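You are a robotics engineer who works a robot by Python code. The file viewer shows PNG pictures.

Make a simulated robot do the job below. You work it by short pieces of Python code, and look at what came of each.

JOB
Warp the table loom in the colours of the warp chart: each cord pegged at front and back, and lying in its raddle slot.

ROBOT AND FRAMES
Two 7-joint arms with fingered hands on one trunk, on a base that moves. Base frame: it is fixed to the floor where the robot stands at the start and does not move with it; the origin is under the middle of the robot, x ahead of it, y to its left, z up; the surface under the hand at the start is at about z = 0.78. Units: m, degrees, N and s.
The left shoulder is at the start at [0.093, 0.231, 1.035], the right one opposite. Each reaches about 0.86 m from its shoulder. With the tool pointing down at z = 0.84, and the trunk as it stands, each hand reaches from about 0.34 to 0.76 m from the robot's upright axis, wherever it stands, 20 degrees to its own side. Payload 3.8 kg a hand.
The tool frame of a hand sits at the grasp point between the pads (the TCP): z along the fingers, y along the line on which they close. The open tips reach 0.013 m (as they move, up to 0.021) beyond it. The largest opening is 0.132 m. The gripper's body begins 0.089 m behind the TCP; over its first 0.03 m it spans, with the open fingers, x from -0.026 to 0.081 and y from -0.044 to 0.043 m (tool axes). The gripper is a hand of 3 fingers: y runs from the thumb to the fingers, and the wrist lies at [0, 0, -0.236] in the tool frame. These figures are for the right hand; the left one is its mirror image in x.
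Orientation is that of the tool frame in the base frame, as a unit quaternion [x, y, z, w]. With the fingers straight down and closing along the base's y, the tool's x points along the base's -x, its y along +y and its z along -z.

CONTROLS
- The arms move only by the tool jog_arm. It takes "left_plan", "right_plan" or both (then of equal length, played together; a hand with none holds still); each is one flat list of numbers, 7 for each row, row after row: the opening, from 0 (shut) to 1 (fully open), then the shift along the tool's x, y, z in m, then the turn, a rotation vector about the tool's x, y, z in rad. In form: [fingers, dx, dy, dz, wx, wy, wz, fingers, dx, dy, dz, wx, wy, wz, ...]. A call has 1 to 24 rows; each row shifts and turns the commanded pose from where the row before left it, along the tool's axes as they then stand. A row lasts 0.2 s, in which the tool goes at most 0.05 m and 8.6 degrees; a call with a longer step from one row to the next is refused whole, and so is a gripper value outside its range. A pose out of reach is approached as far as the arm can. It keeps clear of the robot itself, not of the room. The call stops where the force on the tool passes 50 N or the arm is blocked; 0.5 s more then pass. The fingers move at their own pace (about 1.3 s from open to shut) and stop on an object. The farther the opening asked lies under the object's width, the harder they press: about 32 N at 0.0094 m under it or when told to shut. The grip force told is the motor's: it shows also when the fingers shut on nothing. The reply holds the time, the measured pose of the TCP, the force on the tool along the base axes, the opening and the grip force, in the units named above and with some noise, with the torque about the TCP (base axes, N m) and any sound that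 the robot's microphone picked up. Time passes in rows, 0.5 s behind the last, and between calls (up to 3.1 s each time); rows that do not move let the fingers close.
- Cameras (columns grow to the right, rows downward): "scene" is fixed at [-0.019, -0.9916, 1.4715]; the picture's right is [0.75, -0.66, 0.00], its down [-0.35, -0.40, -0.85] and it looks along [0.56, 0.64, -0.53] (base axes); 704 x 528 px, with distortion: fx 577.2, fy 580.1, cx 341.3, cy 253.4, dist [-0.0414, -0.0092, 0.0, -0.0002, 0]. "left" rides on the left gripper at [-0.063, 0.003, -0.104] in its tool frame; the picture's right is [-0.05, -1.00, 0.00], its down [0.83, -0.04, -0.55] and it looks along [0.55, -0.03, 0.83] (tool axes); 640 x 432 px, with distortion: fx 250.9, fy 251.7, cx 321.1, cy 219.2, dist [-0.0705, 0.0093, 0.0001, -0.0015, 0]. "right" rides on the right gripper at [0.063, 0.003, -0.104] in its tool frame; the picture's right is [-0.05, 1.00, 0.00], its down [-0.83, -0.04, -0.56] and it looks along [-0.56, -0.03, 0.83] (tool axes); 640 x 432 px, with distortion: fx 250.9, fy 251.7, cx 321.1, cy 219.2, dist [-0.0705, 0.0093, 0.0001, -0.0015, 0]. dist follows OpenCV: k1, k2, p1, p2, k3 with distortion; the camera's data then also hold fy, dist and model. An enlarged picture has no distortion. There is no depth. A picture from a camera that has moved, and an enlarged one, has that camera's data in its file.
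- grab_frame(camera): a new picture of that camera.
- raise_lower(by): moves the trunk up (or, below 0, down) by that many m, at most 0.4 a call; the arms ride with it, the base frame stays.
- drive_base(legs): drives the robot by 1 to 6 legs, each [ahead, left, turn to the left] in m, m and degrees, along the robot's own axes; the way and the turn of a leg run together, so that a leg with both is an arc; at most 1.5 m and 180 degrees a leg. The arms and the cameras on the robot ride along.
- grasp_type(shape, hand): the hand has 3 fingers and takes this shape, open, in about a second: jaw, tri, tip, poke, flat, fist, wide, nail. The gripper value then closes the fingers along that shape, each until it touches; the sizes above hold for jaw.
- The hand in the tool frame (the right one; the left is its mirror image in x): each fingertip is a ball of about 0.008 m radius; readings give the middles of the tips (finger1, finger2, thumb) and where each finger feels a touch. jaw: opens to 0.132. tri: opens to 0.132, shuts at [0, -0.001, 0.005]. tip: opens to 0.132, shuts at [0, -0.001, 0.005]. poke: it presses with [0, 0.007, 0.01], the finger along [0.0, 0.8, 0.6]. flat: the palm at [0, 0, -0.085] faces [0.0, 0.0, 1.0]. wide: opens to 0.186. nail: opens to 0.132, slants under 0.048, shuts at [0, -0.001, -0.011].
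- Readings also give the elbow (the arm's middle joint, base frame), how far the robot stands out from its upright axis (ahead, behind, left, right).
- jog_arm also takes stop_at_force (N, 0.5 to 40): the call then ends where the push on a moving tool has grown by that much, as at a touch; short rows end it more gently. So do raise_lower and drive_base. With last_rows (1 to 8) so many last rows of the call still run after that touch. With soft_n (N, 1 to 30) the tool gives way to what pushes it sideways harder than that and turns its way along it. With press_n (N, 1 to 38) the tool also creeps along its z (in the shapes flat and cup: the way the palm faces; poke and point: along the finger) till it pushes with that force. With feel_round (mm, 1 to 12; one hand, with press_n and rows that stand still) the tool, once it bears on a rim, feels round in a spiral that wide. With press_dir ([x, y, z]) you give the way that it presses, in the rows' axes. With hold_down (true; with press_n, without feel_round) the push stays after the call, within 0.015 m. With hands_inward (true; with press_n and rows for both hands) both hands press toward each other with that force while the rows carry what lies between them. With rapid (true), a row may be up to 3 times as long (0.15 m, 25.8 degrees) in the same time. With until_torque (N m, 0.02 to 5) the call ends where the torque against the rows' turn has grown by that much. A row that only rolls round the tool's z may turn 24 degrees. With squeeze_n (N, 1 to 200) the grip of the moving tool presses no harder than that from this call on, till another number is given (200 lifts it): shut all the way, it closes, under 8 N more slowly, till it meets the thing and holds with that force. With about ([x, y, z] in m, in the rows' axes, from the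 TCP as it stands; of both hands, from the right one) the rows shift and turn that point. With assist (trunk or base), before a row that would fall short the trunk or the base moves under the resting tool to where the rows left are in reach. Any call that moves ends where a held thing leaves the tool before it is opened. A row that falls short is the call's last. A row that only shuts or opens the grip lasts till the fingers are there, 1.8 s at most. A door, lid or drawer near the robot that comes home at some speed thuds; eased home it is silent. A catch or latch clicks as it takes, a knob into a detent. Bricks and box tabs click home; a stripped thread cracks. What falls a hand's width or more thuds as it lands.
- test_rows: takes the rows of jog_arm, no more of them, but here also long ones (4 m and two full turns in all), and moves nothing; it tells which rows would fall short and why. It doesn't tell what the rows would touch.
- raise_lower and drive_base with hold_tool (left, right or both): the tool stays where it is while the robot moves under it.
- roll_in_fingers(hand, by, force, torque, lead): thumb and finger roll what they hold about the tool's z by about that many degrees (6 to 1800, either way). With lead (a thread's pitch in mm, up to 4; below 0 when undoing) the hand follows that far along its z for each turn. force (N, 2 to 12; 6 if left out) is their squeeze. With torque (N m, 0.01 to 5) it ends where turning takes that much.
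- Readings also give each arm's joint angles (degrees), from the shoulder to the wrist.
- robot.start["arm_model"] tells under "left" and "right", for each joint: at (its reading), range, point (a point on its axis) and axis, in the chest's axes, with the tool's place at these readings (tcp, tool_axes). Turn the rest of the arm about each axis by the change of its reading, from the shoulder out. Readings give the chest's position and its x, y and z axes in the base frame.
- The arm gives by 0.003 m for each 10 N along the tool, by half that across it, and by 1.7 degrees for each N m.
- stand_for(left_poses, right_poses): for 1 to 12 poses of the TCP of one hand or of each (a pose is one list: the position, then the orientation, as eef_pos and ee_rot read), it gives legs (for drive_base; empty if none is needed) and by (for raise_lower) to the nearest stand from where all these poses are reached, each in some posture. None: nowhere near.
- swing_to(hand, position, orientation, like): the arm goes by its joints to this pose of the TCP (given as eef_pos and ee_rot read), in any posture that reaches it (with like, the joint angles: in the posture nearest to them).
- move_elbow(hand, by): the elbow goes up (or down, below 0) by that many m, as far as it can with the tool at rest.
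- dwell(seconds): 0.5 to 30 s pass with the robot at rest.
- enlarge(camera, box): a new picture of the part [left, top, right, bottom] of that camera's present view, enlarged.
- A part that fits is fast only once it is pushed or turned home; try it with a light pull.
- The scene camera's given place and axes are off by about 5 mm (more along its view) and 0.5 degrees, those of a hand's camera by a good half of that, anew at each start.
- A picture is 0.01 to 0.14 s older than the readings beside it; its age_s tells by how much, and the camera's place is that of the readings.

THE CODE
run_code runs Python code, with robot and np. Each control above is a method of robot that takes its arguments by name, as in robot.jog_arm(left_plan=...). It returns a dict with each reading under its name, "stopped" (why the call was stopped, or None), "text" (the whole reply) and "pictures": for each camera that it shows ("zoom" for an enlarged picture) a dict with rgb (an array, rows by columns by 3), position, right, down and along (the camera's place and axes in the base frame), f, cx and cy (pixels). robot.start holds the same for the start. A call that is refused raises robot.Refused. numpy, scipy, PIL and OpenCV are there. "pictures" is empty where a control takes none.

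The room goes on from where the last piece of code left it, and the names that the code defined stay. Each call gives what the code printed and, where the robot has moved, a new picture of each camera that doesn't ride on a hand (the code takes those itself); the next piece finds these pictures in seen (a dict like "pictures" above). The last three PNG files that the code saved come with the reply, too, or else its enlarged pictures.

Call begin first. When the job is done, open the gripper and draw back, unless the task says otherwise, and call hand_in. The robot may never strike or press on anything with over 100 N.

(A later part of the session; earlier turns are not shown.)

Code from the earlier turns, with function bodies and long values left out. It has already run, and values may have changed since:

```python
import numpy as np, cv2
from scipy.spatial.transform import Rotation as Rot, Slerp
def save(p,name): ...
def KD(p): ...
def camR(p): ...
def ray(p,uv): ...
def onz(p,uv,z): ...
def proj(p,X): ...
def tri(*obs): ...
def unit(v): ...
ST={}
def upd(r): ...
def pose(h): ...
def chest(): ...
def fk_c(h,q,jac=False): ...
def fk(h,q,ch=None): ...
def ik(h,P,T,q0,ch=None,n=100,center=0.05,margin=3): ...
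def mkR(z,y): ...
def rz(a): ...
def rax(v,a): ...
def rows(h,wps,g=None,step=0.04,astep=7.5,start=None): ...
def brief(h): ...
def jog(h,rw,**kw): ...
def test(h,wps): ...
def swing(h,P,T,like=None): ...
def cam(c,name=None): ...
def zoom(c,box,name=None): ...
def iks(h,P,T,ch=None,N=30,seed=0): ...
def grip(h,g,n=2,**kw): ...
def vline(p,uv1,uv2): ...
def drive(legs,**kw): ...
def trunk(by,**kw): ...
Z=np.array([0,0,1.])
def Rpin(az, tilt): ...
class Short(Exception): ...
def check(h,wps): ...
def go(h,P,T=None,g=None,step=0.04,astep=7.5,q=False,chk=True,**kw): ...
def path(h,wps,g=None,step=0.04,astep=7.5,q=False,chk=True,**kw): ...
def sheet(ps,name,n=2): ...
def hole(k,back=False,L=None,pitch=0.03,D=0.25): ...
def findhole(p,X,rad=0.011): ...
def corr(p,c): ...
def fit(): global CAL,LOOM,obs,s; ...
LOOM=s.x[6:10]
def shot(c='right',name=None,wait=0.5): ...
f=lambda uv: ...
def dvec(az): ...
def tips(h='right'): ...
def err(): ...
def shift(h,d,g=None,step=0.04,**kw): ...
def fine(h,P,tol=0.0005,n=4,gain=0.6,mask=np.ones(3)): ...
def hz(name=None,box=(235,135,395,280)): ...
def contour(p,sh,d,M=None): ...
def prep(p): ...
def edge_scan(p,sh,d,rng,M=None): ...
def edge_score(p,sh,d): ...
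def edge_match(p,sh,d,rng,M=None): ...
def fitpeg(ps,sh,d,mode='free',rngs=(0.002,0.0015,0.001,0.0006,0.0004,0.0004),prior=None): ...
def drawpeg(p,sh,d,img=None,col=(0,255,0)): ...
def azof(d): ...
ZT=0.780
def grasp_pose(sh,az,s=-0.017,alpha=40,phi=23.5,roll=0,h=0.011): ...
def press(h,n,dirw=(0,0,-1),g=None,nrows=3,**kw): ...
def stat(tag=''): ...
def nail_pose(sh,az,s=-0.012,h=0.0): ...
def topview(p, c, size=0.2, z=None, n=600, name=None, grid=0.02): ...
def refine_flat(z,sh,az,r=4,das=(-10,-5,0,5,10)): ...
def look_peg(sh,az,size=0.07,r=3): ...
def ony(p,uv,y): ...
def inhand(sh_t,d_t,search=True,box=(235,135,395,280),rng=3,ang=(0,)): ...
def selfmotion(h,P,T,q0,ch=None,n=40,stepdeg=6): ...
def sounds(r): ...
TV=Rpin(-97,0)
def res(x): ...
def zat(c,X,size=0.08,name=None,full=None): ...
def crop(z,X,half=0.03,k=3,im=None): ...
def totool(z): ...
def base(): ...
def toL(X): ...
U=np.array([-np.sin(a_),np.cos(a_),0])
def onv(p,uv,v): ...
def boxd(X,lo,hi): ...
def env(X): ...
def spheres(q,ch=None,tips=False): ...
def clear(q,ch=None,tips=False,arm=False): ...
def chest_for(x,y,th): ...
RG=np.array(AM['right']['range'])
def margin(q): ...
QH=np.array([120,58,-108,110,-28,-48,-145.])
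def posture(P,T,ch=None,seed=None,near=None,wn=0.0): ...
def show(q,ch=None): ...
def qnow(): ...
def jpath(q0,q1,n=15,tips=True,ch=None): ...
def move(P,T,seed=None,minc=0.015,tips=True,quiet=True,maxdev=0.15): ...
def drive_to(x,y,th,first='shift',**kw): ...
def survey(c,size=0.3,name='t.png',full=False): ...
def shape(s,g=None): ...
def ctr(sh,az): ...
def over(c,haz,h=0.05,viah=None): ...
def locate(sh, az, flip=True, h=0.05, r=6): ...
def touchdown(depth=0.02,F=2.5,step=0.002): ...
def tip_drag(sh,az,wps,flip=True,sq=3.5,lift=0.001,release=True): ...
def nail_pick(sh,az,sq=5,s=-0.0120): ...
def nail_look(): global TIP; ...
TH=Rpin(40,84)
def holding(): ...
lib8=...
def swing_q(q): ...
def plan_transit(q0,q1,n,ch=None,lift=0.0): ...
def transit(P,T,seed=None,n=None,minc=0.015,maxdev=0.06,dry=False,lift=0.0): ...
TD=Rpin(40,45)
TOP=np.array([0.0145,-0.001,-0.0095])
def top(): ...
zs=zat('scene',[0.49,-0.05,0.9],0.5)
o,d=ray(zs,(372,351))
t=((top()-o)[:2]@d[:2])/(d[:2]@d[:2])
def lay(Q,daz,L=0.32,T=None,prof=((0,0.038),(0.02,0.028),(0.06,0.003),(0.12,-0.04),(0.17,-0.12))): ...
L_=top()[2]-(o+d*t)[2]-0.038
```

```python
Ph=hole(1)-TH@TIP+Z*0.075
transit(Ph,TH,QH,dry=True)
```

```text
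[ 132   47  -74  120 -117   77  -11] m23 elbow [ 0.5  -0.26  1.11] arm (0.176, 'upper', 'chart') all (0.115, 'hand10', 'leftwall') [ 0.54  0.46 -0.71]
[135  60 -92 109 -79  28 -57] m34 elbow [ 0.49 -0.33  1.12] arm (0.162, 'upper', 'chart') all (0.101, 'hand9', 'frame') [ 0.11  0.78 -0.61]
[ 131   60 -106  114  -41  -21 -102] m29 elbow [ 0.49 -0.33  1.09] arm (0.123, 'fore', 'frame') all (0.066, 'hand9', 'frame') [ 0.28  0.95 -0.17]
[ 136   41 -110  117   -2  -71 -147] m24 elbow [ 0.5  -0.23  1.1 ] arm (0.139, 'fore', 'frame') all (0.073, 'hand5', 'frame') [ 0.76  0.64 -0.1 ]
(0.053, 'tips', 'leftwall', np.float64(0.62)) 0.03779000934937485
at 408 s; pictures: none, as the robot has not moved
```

```python
lib9=r'''
def see_hole(X,size=0.05):
    A=shot();z=zat('right',X,size,None,A)
    uv=findhole(z,X,0.0085)
    if uv is None: return None,z
    return onz(z,uv,LOOM[2]-0.0002),z
def tipw(): p,R=pose('right');return p+R@TIP
def level_insert(X,T,retreat=True):
    ims=[]
    go('right',X-T@TIP+Z*0.03,T,step=0.015,q=True,stop_at_force=6);holding()
    go('right',X-T@TIP+Z*0.014,T,step=0.008,q=True,stop_at_force=5);holding()
    im=nail_look();H,z=see_hole(X)
    if H is None or np.linalg.norm(H-X)>0.004: save(z['rgb'],'a.png');raise Short('hole not found %s'%H)
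    print('hole off',((H-X)*1000).round(1),clear(qnow(),arm=True))
    R=pose('right')[1];Pt=H+Z*0.004-R@TIP
    go('right',Pt,None,step=0.005,q=True,stop_at_force=4);e=fine('right',Pt,tol=0.0006,mask=np.array([1,1,0]))
    touchdown(0.012,3,0.001);dep=(H-tipw())[2];print('align',e,'first touch depth %.4f'%dep)
    if dep<0.002:
        press('right',2.5,nrows=4);dep=(H-tipw())[2];print('after light press %.4f'%dep)
        if dep<0.002:
            sheet([im,hz(box=(240,140,400,290))],'a.png');raise Short('pin not in')
    press('right',6,nrows=5,squeeze_n=10);dep=(H-tipw())[2];print('depth %.4f'%dep,ST['right_contact_force'],ST['right_width'])
    a=hz(box=(240,140,400,290))
    shift('right',[0,0,0.0008],g=0.0)
    grip('right',0.2,squeeze_n=6);b=hz(box=(240,140,400,290))
    if retreat:
        p,R=pose('right');hzv=unit(R[:,2]*[1,1,0])
        path('right',[(p+Z*0.003,R),(p+Z*0.005-hzv*0.03,R),(p+Z*0.06-hzv*0.035,R)],step=0.012,q=True,chk=False)
    c=hz(box=(200,140,440,400))
    sheet([x['rgb'][::2,::2] if isinstance(x,dict) else x[::2,::2] for x in (im,a,b,c)],'a.png',4)
'''
open('lib9.py','w').write(lib9);exec(lib9)
transit(Ph,TH,QH);holding()
level_insert(hole(1),TH)
```

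```text
in hand [-0.0112  0.0008 -0.0086] [-0.9973 -0.0029  0.0736] 0.63 tip [-0.0232  0.0008 -0.0077]
hole off [ 0.  -1.1 -0.2] (0.08, 'fore', 'table')
align [ 1.3 -0.7 -0.9] first touch depth 0.0017
after light press 0.0035
depth 0.0034 [0.4, -1.3, 6.4] 0.0001
at 430 s; pictures: scene, a.png
```

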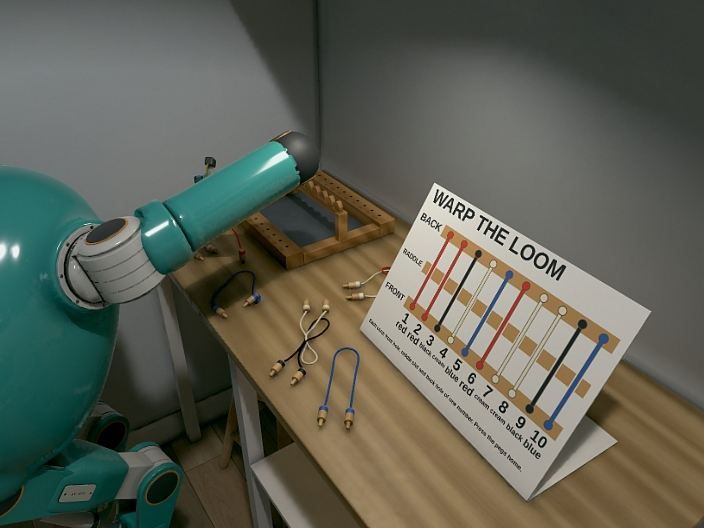

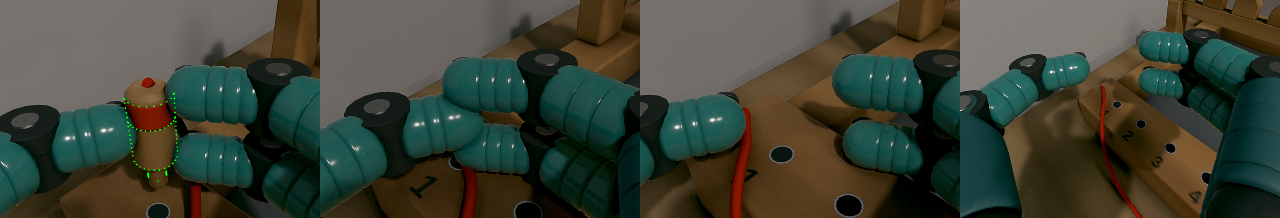

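```python
shape('tip',1.0) if False else None
p,R=pose('right')
go('right',p+Z*0.06,R,q=True,step=0.02)
transit([0.59,0.13,0.97],Rpin(60,30))
A=shot(name='a.png');z=survey([0.6,0.16],0.26,full=True)
zat('scene',[0.6,0.15,0.8],0.3,'b.png');
```

```text
at 437 s; pictures: scene, a.png, t.png, b.png
```

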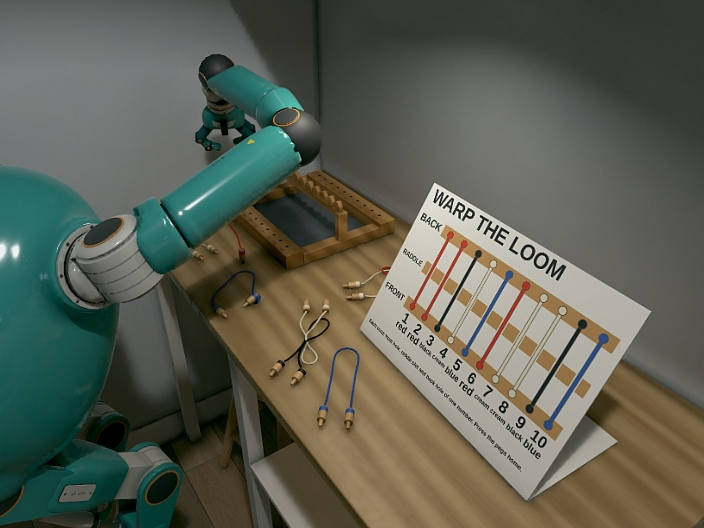

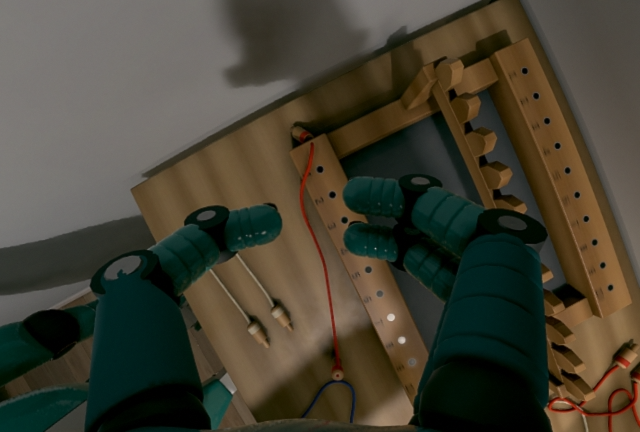

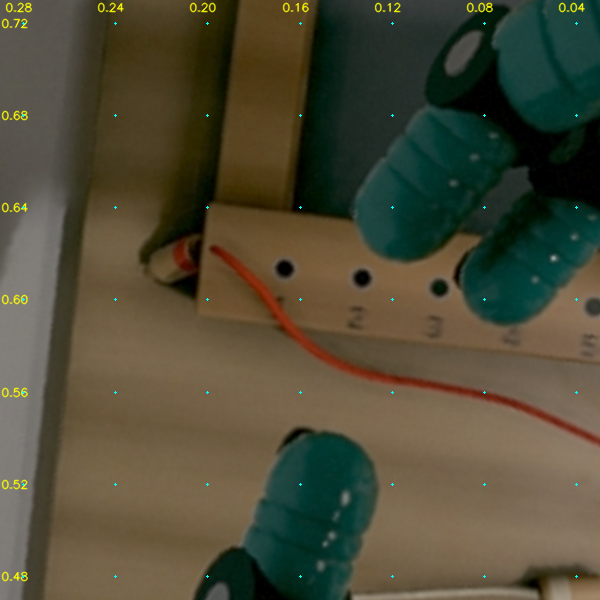

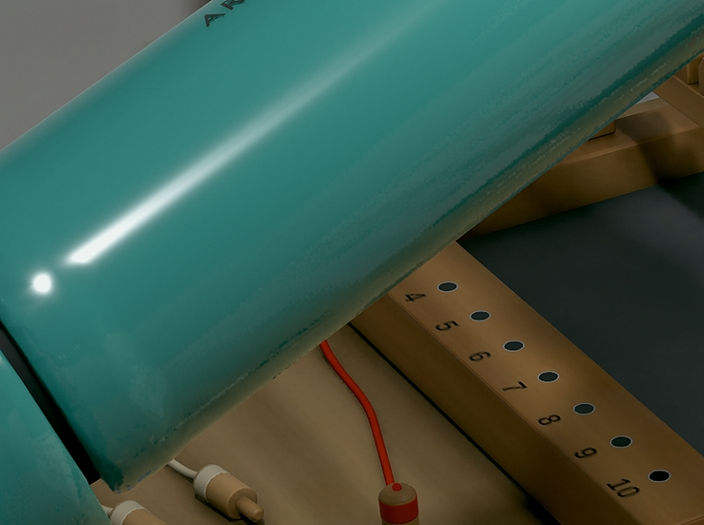

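```python
transit([0.50,-0.04,0.9],Rpin(-97,-5))
shape('tip',0.5)
a=zat('scene',[0.5,-0.04,0.8],0.1);A=shot();b=zat('right',[0.5,-0.04,0.8],0.12,None,A)
sheet([a,b],'a.png')
```

```text
at 444 s; pictures: scene, a.png
```

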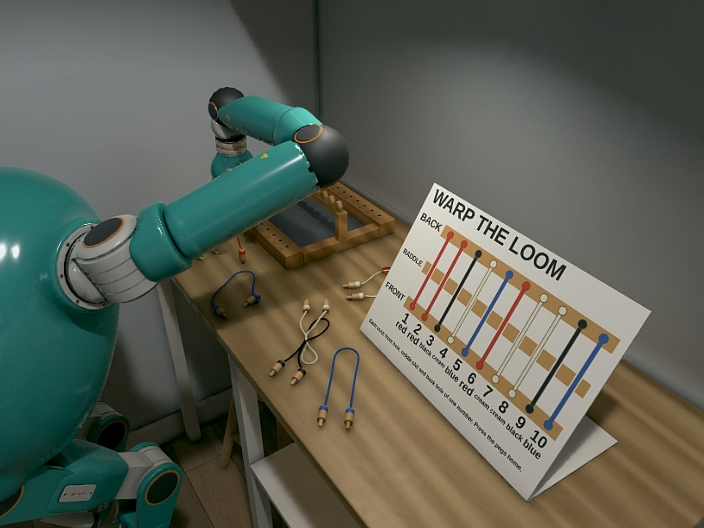

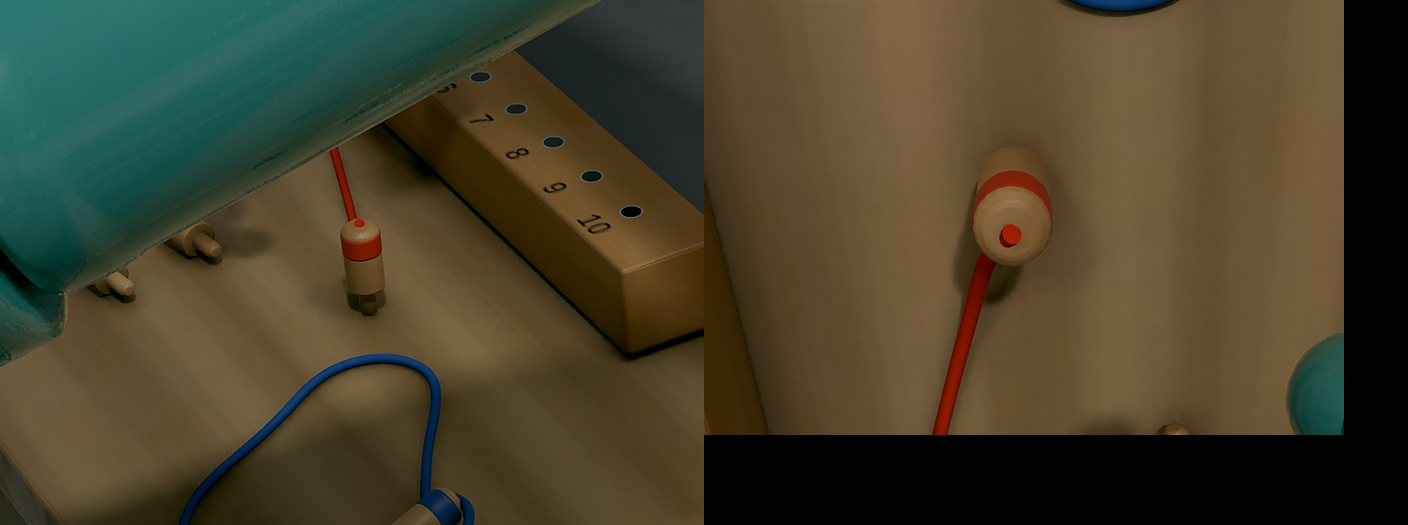

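```python
print(tri((b,(306,235)),(a,(359,224))),onz(a,(369,312),ZT))
def colmask(im,col):
    f=cv2.GaussianBlur(im,(0,0),1.0).astype(np.float32)+1;r,g,b=f[...,0],f[...,1],f[...,2]
    if col=='red': return (r>2.7*g)&(r>30)
    if col=='blue': return (b>1.35*g)&(b>2*r)&(b>20)
def fit_standing(views,top_guess,r=4):
    best=None
    for dx in range(-r,r+1):
        for dy in range(-r,r+1):
            s=np.array([top_guess[0]+dx*1e-3,top_guess[1]+dy*1e-3,ZT+0.012]);sc=sum(edge_score(v,s,-Z) for v in views)
            if best is None or sc>best[0]: best=(sc,s)
    pr=lambda s,d: np.array([((s+d*0.012)[2]-ZT)*1000*1.0,d[0]*3,d[1]*3])
    return fitpeg(views,best[1],-Z,rngs=(0.002,0.0015,0.001,0.0007,0.0005,0.0004),prior=pr)
tg=onz(b,(306,235),0.818)
s,d,sc=fit_standing([b],tg);print(s,d,sc)
s2,d2,sc2=fit_standing([a,b],tg);print(s2,d2,sc2)
sheet([drawpeg(crop(a,s),s,d),drawpeg(b,s,d)],'a.png')
```

```text
(array([ 0.5014, -0.0443,  0.8169]), [0.0001, 0.0001]) [ 0.5005 -0.0457  0.78  ]
[ 0.5011 -0.0452  0.792 ] [ 0.0049  0.0115 -0.9999] 0.97
[ 0.5011 -0.045   0.7914] [ 0.0091  0.0148 -0.9998] 0.87
at 444 s; pictures: a.png
```

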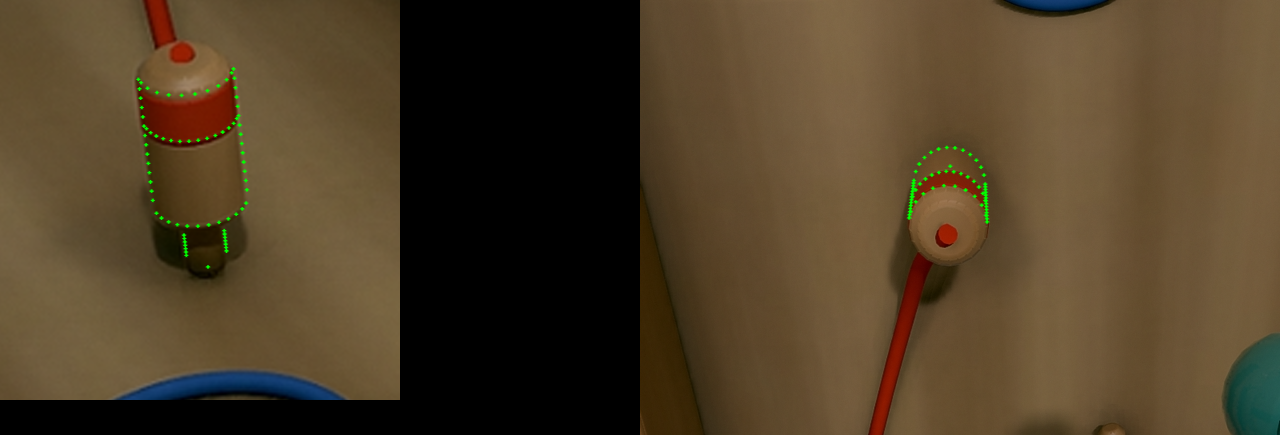

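```python
def v_pick(s,d,T=None,g=0.026,sq=5,sg=-0.0175):
    T=TV if T is None else T
    shape('tip',0.2);c=s+d*sg;Pt=c-T@np.array([0.0,0.002,0.0047])
    go('right',Pt+Z*0.026,T,q=True,step=0.02);fine('right',Pt+Z*0.024,tol=0.0008)
    go('right',Pt,None,step=0.005,q=True,chk=False);e=fine('right',Pt,tol=0.0008,n=2);a=hz()
    grip('right',0.085,n=1,squeeze_n=sq);grip('right',g,squeeze_n=sq);stat('V');print(e,ST['right_fingertips'])
    shift('right',[0,0,0.02],step=0.005);upd(robot.dwell(seconds=1));stat('up');print(ST['right_fingertips'])
    return a
a=v_pick(s,d);b=hz();p,R=pose('right');c=crop(zat('scene',p,0.1),p-Z*0.02);sheet([a,b,c],'a.png',3)
```

```text
V p [ 0.5033 -0.044   0.8151] F [0.6, -0.1, 0.3] w 0.0063 gf 4.3 tipz [0.0311 0.0312 0.0317] touch [[0.0058, 0.008, 0.0041], [-0.007, 0.0072, 0.0035], [0.0004, -0.0025, 0.0041]] 
[0.3 1.7 0.9] [[0.0118, 0.0094, 0.004], [-0.0119, 0.0096, 0.0039], [-0.0001, -0.0088, 0.0034]]
up p [ 0.5027 -0.0465  0.8362] F [0.1, -0.3, -0.1] w 0.0059 gf 5.2 tipz [0.0522 0.0523 0.0528] touch [[0.0073, 0.0073, 0.0038], [-0.0068, 0.0072, 0.0037], [0.0, -0.0005, 0.0043]] 
[[0.0118, 0.0094, 0.004], [-0.0119, 0.0096, 0.0039], [-0.0001, -0.0088, 0.0034]]
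at 456 s; pictures: scene, a.png
```

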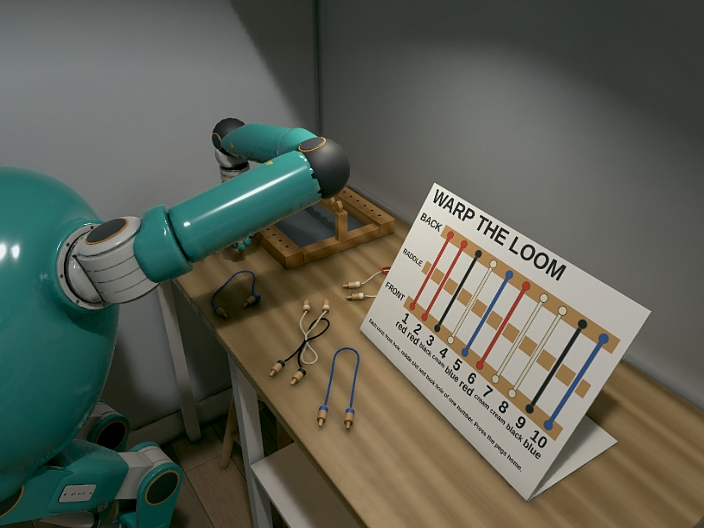

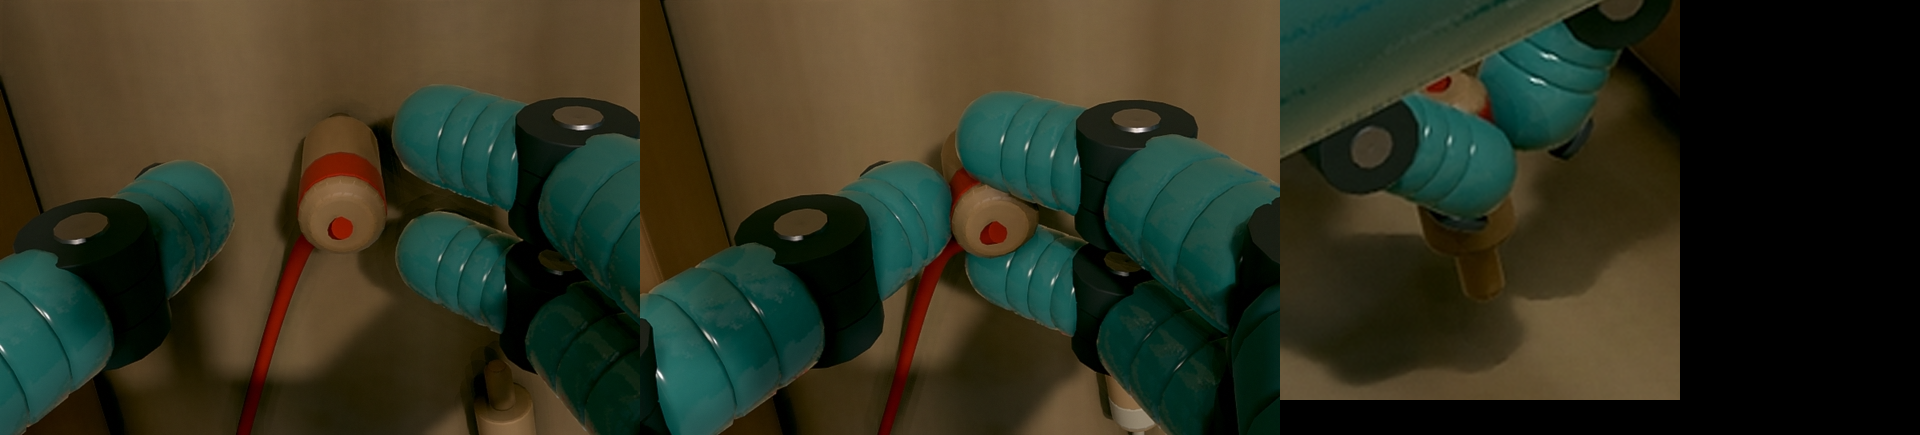

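```python
def v_look(st0=None,dt0=None,scene=False):
    z=hz(box=(262,150,372,260));p,R=z['tool'];views=[z];best=None
    for dy in np.arange(0,8,1.0):
        for dx in (-2,-1,0,1,2):
            for ty in (-0.2,-0.1,0,0.1):
                for tx in (-0.1,0,0.1):
                    d=unit([tx,ty,1]);s=np.array([dx*1e-3,dy*1e-3,0.0045])+d*0.0175
                    sc=edge_score(z,p+R@s,R@d)
                    if best is None or sc>best[0]: best=(sc,s,d)
    pr=lambda s,d: np.array([((R.T@(s-d*0.0175-p))[2]-0.0045)*1000*0.7,(R.T@d)[0]*2])
    s,d,sc=fitpeg(views,p+R@best[1],R@best[2],rngs=(0.0008,0.0006,0.0005,0.0004),prior=pr)
    st,dt=R.T@(s-p),R.T@d;print('V in hand',st,dt,sc,'tip',st+dt*0.012)
    return st,dt,drawpeg(z,s,d)
st,dt,im1=v_look();upd(robot.dwell(seconds=10));stat('wait');st,dt,im2=v_look()
p,R=pose('right');c=crop(zat('scene',p,0.1),p-Z*0.02);sheet([im1,im2,drawpeg(c,p+R@st,R@dt)],'a.png',3)
```

```text
V in hand [-0.0078  0.0042  0.0213] [-0.283  -0.0391  0.9583] 0.48 tip [-0.0112  0.0037  0.0328]
wait p [ 0.5027 -0.0465  0.8362] F [-0.1, -0.7, -0.4] w 0.0059 gf 4.9 tipz [0.0522 0.0523 0.0528] touch [[0.007, 0.0076, 0.0045], [-0.0065, 0.0063, 0.0038], [0.0005, -0.0004, 0.0041]] 
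V in hand [-0.0078  0.0041  0.0213] [-0.281  -0.0376  0.959 ] 0.5 tip [-0.0112  0.0037  0.0328]
at 466 s; pictures: scene, a.png
```

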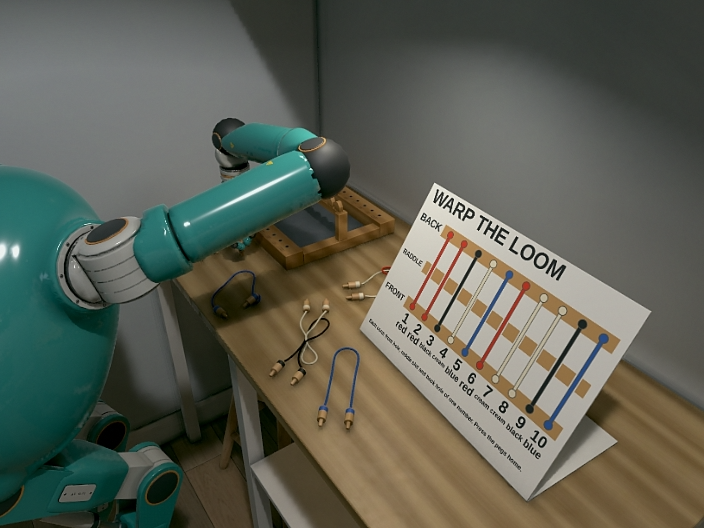

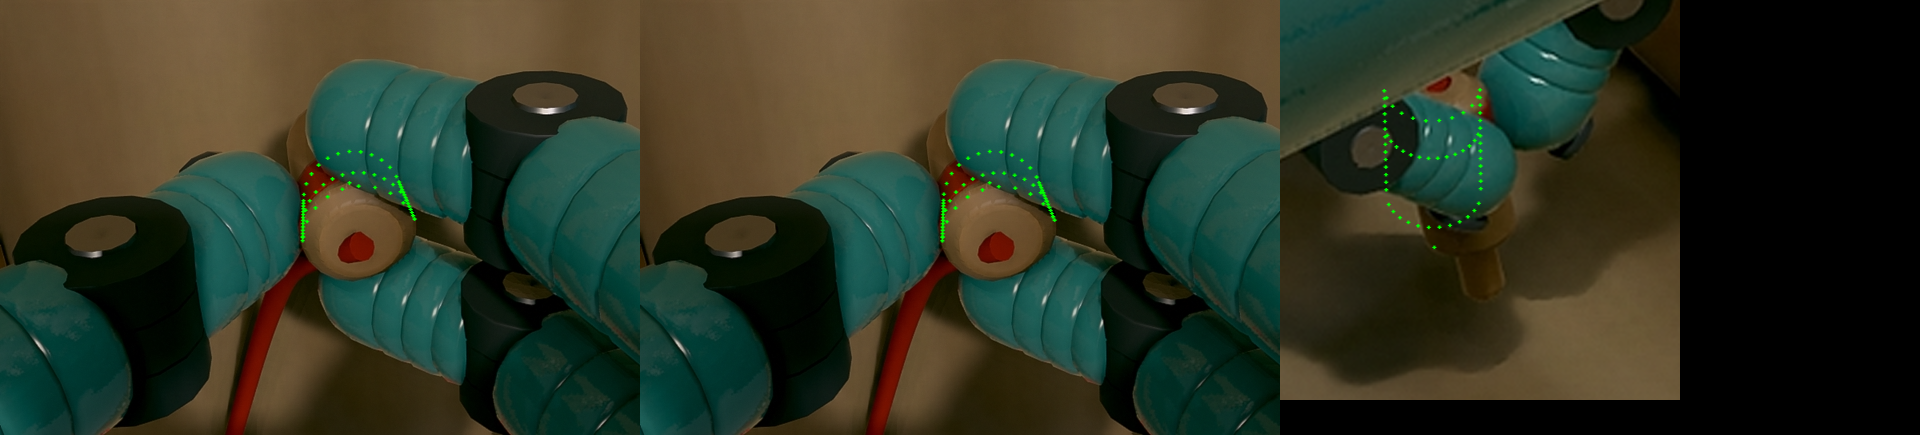

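```python
_contour0=contour
def contour(p,sh,d,M=None):
    X,Tn=_contour0(p,sh,d,M);w=np.array(p['position'])-sh;wp=w-d*(w@d);D=np.linalg.norm(wp)
    if p.get('above'):
        e2=wp/D;e1=np.cross(d,e2);a=np.radians(np.linspace(100,260,22))[:,None]
        X=np.vstack([X,sh+d*-0.0237+0.0069*(e2*np.cos(a)+e1*np.sin(a))]);Tn=np.vstack([Tn,-e2*np.sin(a)+e1*np.cos(a)])
    return X,Tn
def v_look(tip_t,w=1.0):
    z=hz(box=(262,150,372,260));z['above']=True;p,R=z['tool'];best=None
    for dy in np.arange(-1,9,0.7):
        for dx in np.arange(-4,4.1,0.7):
            d=unit(tip_t-np.array([dx*1e-3,dy*1e-3,tip_t[2]-0.036]));s=tip_t-d*0.012
            sc=edge_score(z,p+R@s,R@d)
            if best is None or sc>best[0]: best=(sc,s,d)
    pr=lambda s,d: (R.T@(s+d*0.012-p)-tip_t)*1000*np.array([w,w,1.5])
    s,d,sc=fitpeg([z],p+R@best[1],R@best[2],rngs=(0.0008,0.0006,0.0005,0.0004),prior=pr)
    st,dt=R.T@(s-p),R.T@d;print('V in hand d',dt,sc,'tip',st+dt*0.012)
    return st,dt,drawpeg(z,s,d)
tip_t=TV.T@(np.array([0.5012,-0.045,0.78])-np.array([0.5033,-0.044,0.8151]));print(tip_t)
st,dt,im=v_look(tip_t)
ims=[im];Vs=[]
for a_ in (-97,-170):
    go('right',[0.50,-0.05,0.845],Rpin(a_,0),q=True,step=0.02);upd(robot.dwell(seconds=0.5));p,R=pose('right')
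    c=crop(zat('scene',p,0.1),p-Z*0.022);c['tool']=(p,R);Vs.append(c);ims.append(drawpeg(c,p+R@st,R@dt))
sheet(ims,'a.png',3)
```

```text
[0.0012 0.002  0.0351]
V in hand d [-0.0324 -0.0953  0.9949] 0.28 tip [0.0012 0.002  0.0351]
at 470 s; pictures: scene, a.png
```

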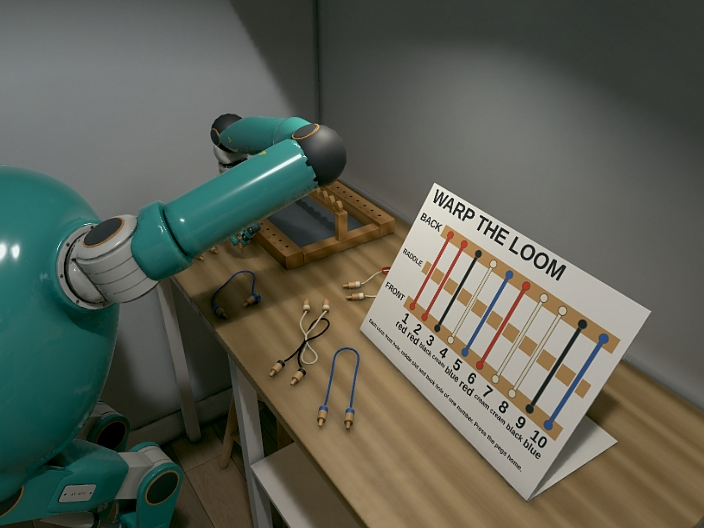

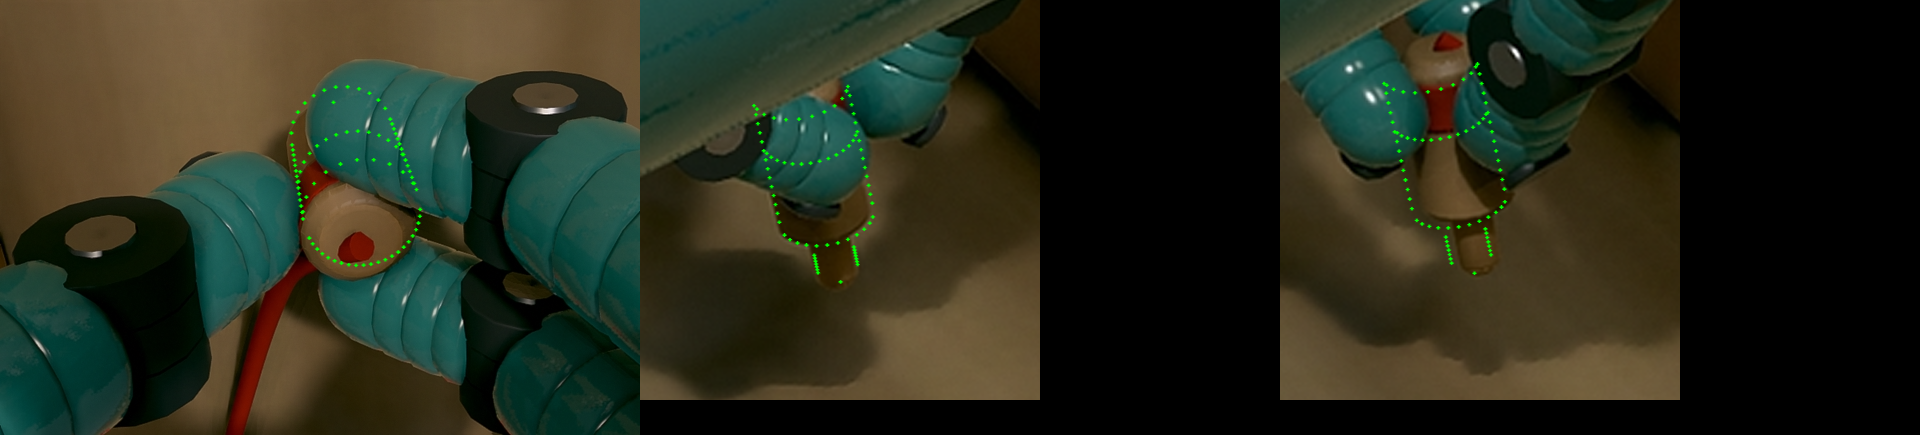

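```python
contour=_contour0
TIP=tip_t.copy();TOP=np.array([0.001,0.005,-0.003])
def holding():
    assert ST['right_width']>(0.007 if ST['right_shape']=='nail' else 0.002) and not ST['stopped'],('lost?',ST['right_width'],ST['stopped'])
TDV=rax(U,-35)@TV
go('right',[0.51,0.0,0.93],TV,step=0.02,q=True);holding()
transit([0.56,0.13,1.05],TDV);holding()
go('right',[0.56,0.16,1.14],TDV,step=0.012,q=True);holding();print(show(qnow()))
go('right',[0.53,0.12,1.18],TDV,step=0.012,q=True);holding();print(show(qnow()))
go('right',[0.505,-0.035,1.17],TDV,step=0.01,q=True);holding();print(show(qnow()))
A=shot(name='a.png',wait=3);zs=zat('scene',[0.5,-0.04,0.85],0.3,'b.png')
```

```text
[165  21 -82  58 -87 105  85] m5 elbow [ 0.39 -0.11  1.24] arm (0.11, 'fore', 'leftwall') all (0.059, 'hand5', 'leftwall')
[168  27 -79  64 -84 110  86] m1 elbow [ 0.39 -0.14  1.26] arm (0.134, 'fore', 'shelf') all (0.1, 'hand10', 'shelf')
[166  55 -73 100 -76 114  96] m0 elbow [ 0.41 -0.3   1.26] arm (0.104, 'upper', 'shelf') all (0.104, 'upper', 'shelf')
at 485 s; pictures: scene, a.png, b.png
```

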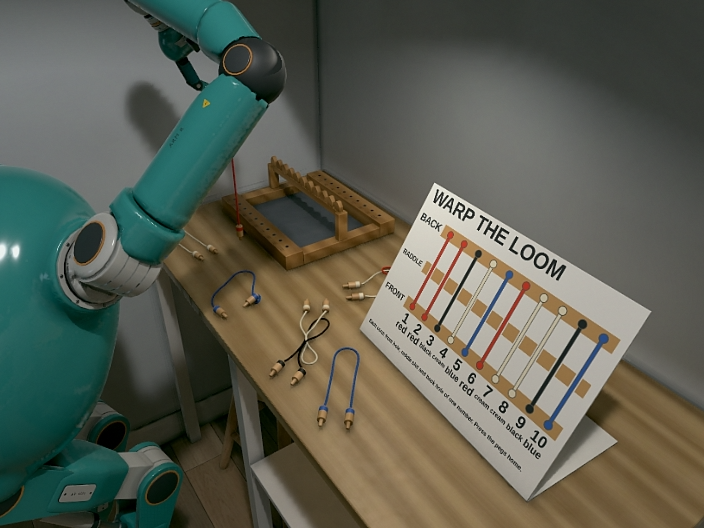

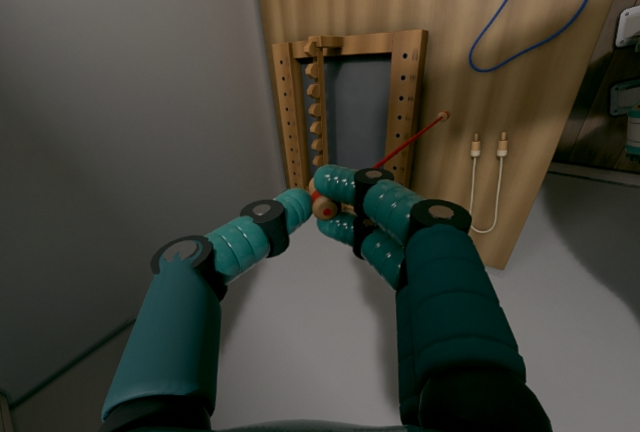

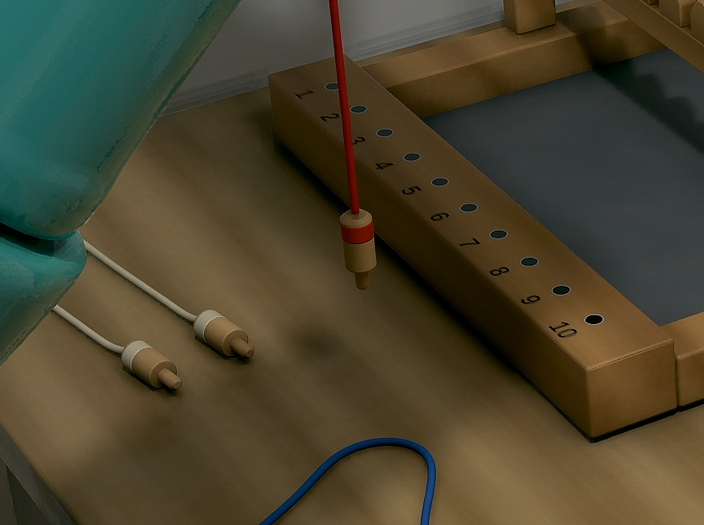

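```python
X,e=tri((zs,(356,214)),(A,(444,117)));print(X,e,top())
zs2=zat('scene',[0.5,-0.04,0.85],0.3);upd(robot.dwell(seconds=0.7));zs3=zat('scene',[0.5,-0.04,0.85],0.3)
print(np.abs(zs2['rgb'][200:300,330:390].astype(int)-zs3['rgb'][200:300,330:390]).mean())
p,R=pose('right');dz=X[2]-0.038-ZT;P0=p-Z*dz+np.array([0.505-X[0],-0.04-X[1],0])
d=dvec(75);TD2=rax(U,-25)@TV
path('right',[(P0+Z*0.01,R),(P0-Z*0.002,R)],step=0.004,q=True)
path('right',[(P0+d*0.02-Z*0.012,R),(P0+d*0.06-Z*0.036,R),(P0+d*0.12-Z*0.08,R),(P0+d*0.17-Z*0.16,TD2)],step=0.008,q=True);holding()
print(show(qnow()));zat('scene',[0.52,0.0,0.82],0.3,'b.png');
```

```text
[ 0.5119 -0.0226  0.861 ] [0.0018, 0.0018] [ 0.4995 -0.0365  1.1721]
5.173166666666667
[148  33 -82  91 -86  96 105] m19 elbow [ 0.47 -0.17  1.18] arm (0.142, 'upper', 'shelf') all (0.108, 'hand5', 'leftwall')
at 496 s; pictures: scene, b.png
```

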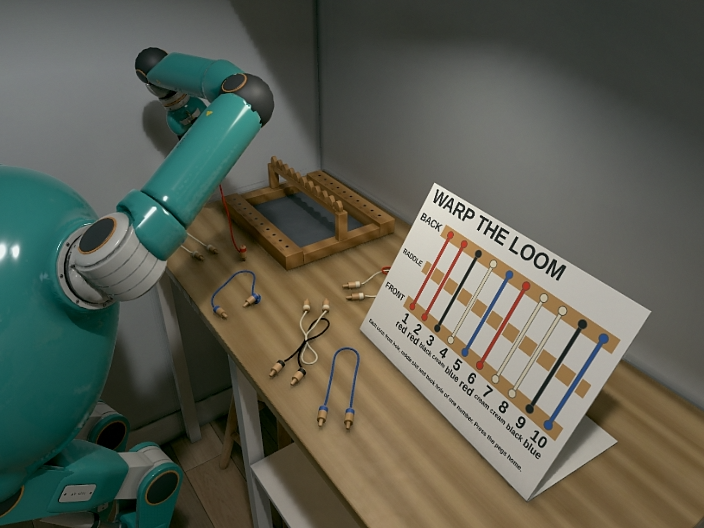

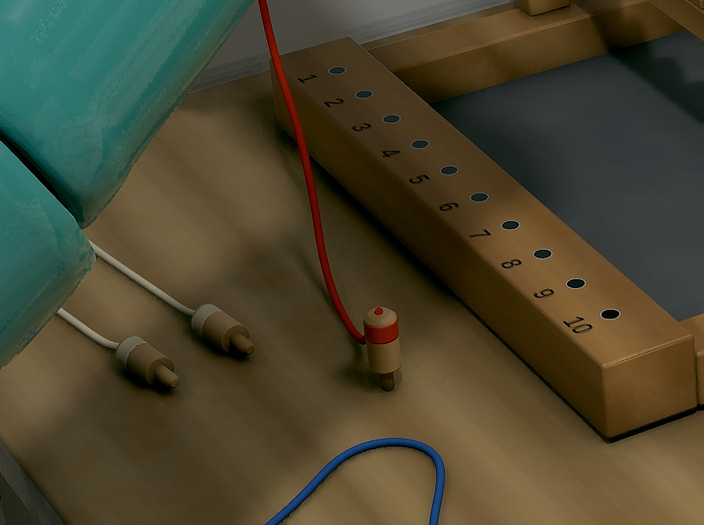

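```python
lib10=r'''
def see_holes(k,back,ks):
    A=shot();out=[]
    for j in ks:
        X=hole(j,back);z=zat('right',X,0.04,None,A);uv=findhole(z,X,0.0085)
        if uv is not None:
            e=onz(z,uv,LOOM[2]-0.0002)-X
            if np.linalg.norm(e)<0.006: out.append(e)
    print('hole offsets',(np.array(out)*1000).round(1).tolist())
    if not out: raise Short('no holes seen')
    return hole(k,back)+np.mean(out,0)
def v_insert(k,back,T=None,ks=None,H=None):
    T=TV if T is None else T;X=hole(k,back)
    go('right',X-T@TIP+Z*0.02,T,step=0.012,q=True,stop_at_force=6);holding()
    go('right',X-T@TIP+Z*0.006,T,step=0.005,q=True,stop_at_force=4);holding()
    if H is None: H=see_holes(k,back,ks or [j for j in (k+1,k+2) if j<=10])
    R=pose('right')[1];Pt=H+Z*0.004-R@TIP
    e=fine('right',Pt,tol=0.0005,n=6,mask=np.array([1,1,0.5]))
    touchdown(0.014,3,0.001);dep=(H-tipw())[2];print('align',e,'first touch depth %.4f'%dep,'xy',((tipw()-H)*1000).round(1)[:2],ST['right_contact_force'])
    return H,dep
def sview(X,half=0.03): return crop(zat('scene',X,0.1),np.array(X),half)
'''
open('lib10.py','w').write(lib10);exec(lib10)
transit(hole(1)-TV@TIP+Z*0.045,TV);holding();print(show(qnow()))
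H,dep=v_insert(1,False)
sheet([hz(box=(235,100,395,280)),sview(hole(1)),sview([0.505,-0.04,0.8])],'a.png',3)
```

```text
[143  17 -95  42 -62  91  71] m24 elbow [ 0.46 -0.09  1.12] arm (0.099, 'fore', 'leftwall') all (0.05, 'hand5', 'leftwall')
hole offsets [[-1.1, -1.2, -0.2]]
align [ 0.5 -0.1 -1.1] first touch depth 0.0088 xy [0.4 0.2] [-0.8, 0.7, 2.5]
at 507 s; pictures: scene, a.png
```

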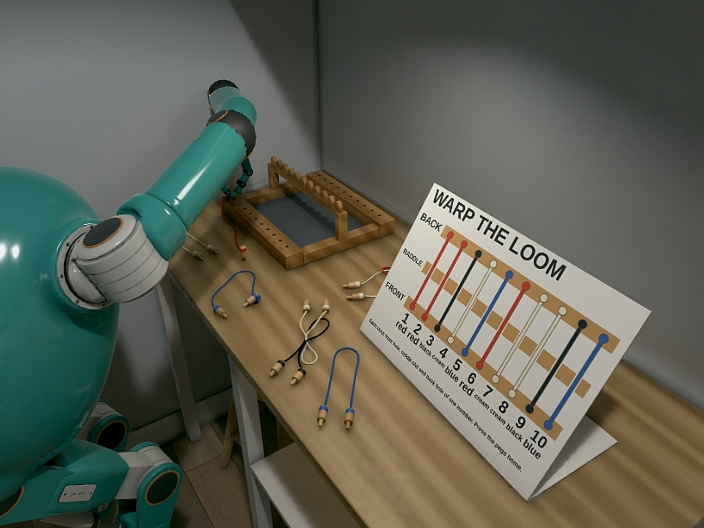

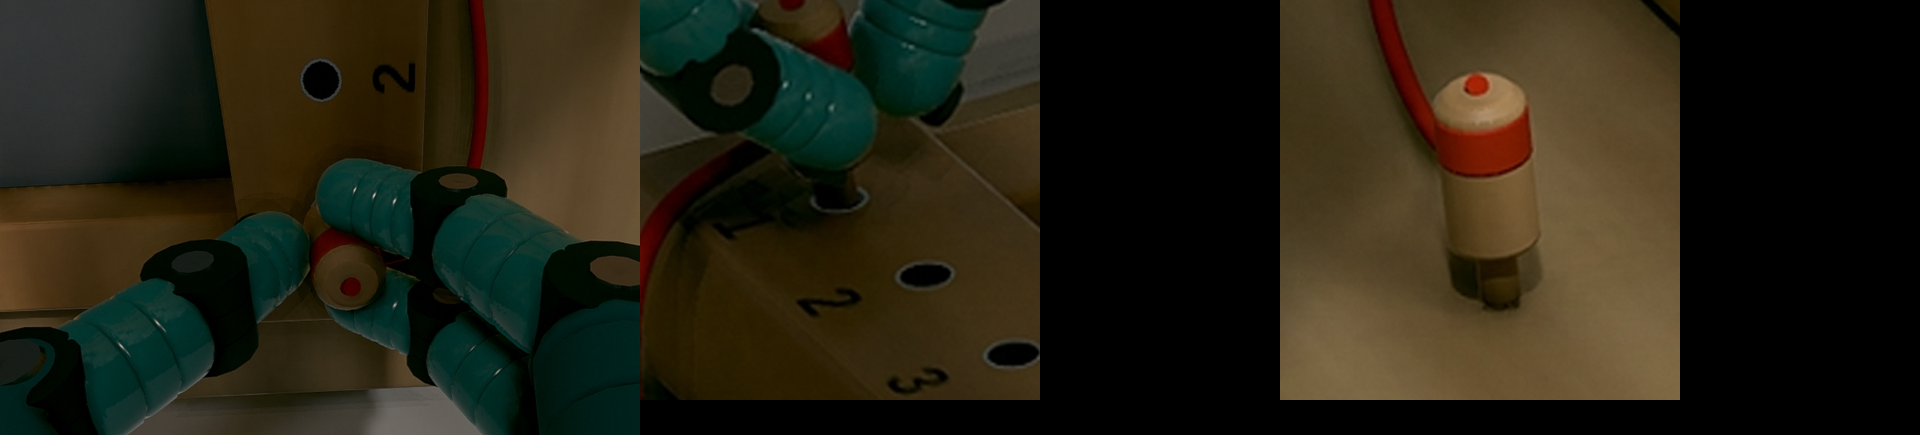

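```python
grip('right',0.17);shift('right',[0,0,0.028],step=0.01);grip('right',0.06)
a=sview(hole(1));print(ST['right_fingertips'])
THUMB=np.array([0,-0.0135,0.0153])
R=pose('right')[1];Pt=H+Z*0.037-R@THUMB
go('right',Pt,None,q=True,step=0.01);print(fine('right',Pt,mask=np.array([1,1,0])))
def thumbh(): p,R=pose('right');return round((p+R@THUMB-H)[2],4)
touchdown(0.014,2.5,0.001);print('touch',thumbh(),ST['right_touch'])
ims=[a,sview(hole(1))]
for F in (5,8,12,16):
    r=press('right',F,nrows=5);print(F,thumbh(),ST['right_contact_force'],sounds(r),ST['stopped'])
ims.append(sview(hole(1)))
shift('right',[0,0,0.03],step=0.01);ims.append(sview(hole(1)));sheet(ims,'a.png',4)
```

```text
[[0.012, 0.0122, 0.0066], [-0.012, 0.0122, 0.0062], [0.0006, -0.0133, 0.0035]]
[ 0.7 -0.5  0.8]
touch 0.0348 [[0.0073, 0.0072, 0.0038], [-0.007, 0.0064, 0.0092], [0.0, -0.0016, 0.0052]]
5 0.031 [0.0, 0.0, 4.5] [] None
8 0.0294 [0.2, -0.3, 6.1] [] None
12 0.0261 [1.3, 2.6, 10.7] ['heard: snap'] None
16 0.0262 [1.2, -0.4, 18.3] [] None
at 522 s; pictures: scene, a.png
```

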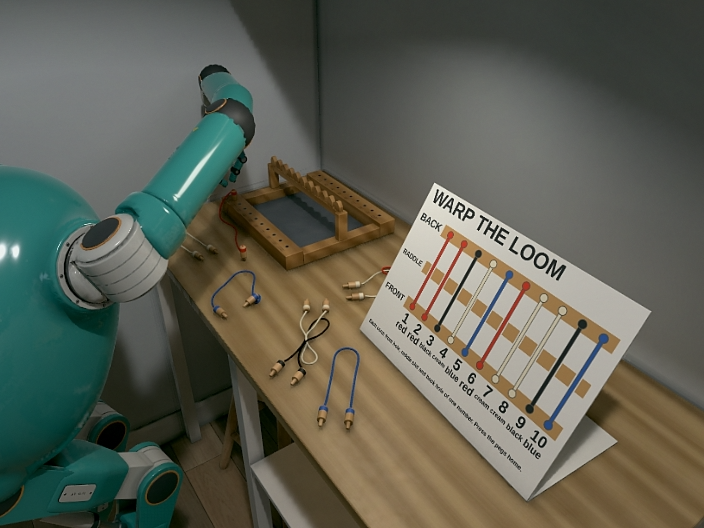

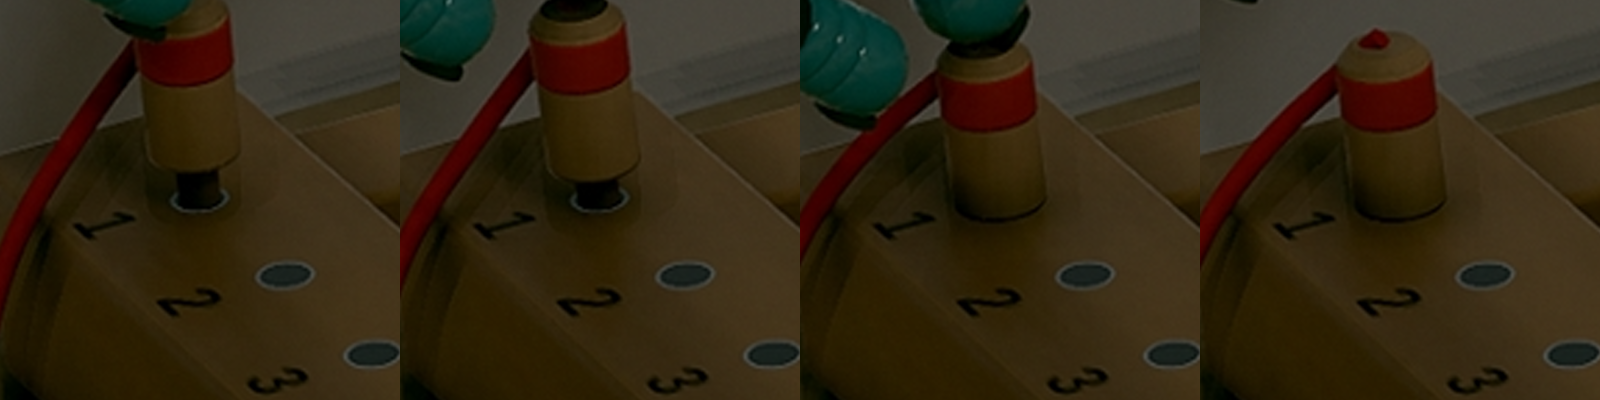

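```python
lib11=r'''
THUMB=np.array([0,-0.0135,0.0153])
def thumbh(H): p,R=pose('right');return round(float((p+R@THUMB-H)[2]),4)
def release_press(H):
    grip('right',0.15);shift('right',[0,0,0.03],step=0.01);grip('right',0.06)
    return press_home(H)
def press_home(H):
    R=pose('right')[1];Pt=H+Z*0.041-R@THUMB
    go('right',Pt,None,q=True,step=0.01,chk=False);e=fine('right',Pt,tol=0.0007,mask=np.array([1,1,0]))
    touchdown(0.018,2.5,0.0015);h0=thumbh(H);snd=[]
    for F in (6,12,15):
        r=press('right',F,nrows=5);snd+=sounds(r)
        if snd and thumbh(H)<0.028: break
    print('press: touch',h0,'end',thumbh(H),snd,e)
    shift('right',[0,0,0.03],step=0.01)
    return bool(snd)
def see_standing(xy,T=None,r=7):
    T=TV if T is None else T;X=np.array([xy[0],xy[1],ZT+0.025])
    P=X+Z*0.06-T[:,0]*0.012
    if np.linalg.norm(pose('right')[0]-P)>0.05: transit(P,T)
    else: go('right',P,T,q=True,step=0.02)
    shape('tip',0.4)
    A=shot();z=zat('right',X,0.08,None,A)
    s,d,sc=fit_standing([z],xy,r);print('standing',s,d,sc)
    return s,d,sc,drawpeg(z,s,d)
def v_pick(s,d,T=None,g=0.026,sq=5,sg=-0.0175):
    global TIP,TOP
    T=TV if T is None else T
    shape('tip',0.2);c=s+d*sg;Pt=c-T@np.array([0.0,0.0038,0.0047])
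    go('right',Pt+Z*0.024,T,q=True,step=0.02);fine('right',Pt+Z*0.022,tol=0.0008)
    go('right',Pt,None,step=0.005,q=True,chk=False);e=fine('right',Pt,tol=0.0006,n=3)
    grip('right',0.085,n=1,squeeze_n=sq);grip('right',g,squeeze_n=sq)
    p,R=pose('right');TIP=R.T@(s+d*0.012-p);TOP=np.array([0,0.005,-0.003])
    shift('right',[0,0,0.02],step=0.005);upd(robot.dwell(seconds=0.5))
    print('V',e,'TIP',TIP,'w',ST['right_width'],'gf',ST['right_grip_force'],ST['right_fingertips'],ST['right_touch']);holding()
    p,R=pose('right');c=sview(p+R@TIP+Z*0.012)
    return [hz(box=(262,150,372,260))['rgb'],drawpeg(c,p+R@(TIP-[0,0,0.012]),R[:,2])]
'''
open('lib11.py','w').write(lib11);exec(lib11)
shift('right',[0,0,0.03])
s,d,sc,im=see_standing([0.503,-0.038])
assert sc>0.7
sheet([im]+v_pick(s,d),'a.png',3)
```

```text
standing [ 0.5064 -0.0377  0.792 ] [ 0.005   0.0082 -1.    ] 0.97
V [-0.1  0.4  0. ] TIP [-0.0001  0.0036  0.0343] w 0.0064 gf 4.6 [[0.0119, 0.0109, 0.0056], [-0.0126, 0.0105, 0.0052], [0.0001, -0.0103, 0.0039]] [[0.0063, 0.0072, 0.005], [-0.006, 0.0074, 0.0047], [0.0001, -0.0028, 0.0044]]
at 537 s; pictures: scene, a.png
```

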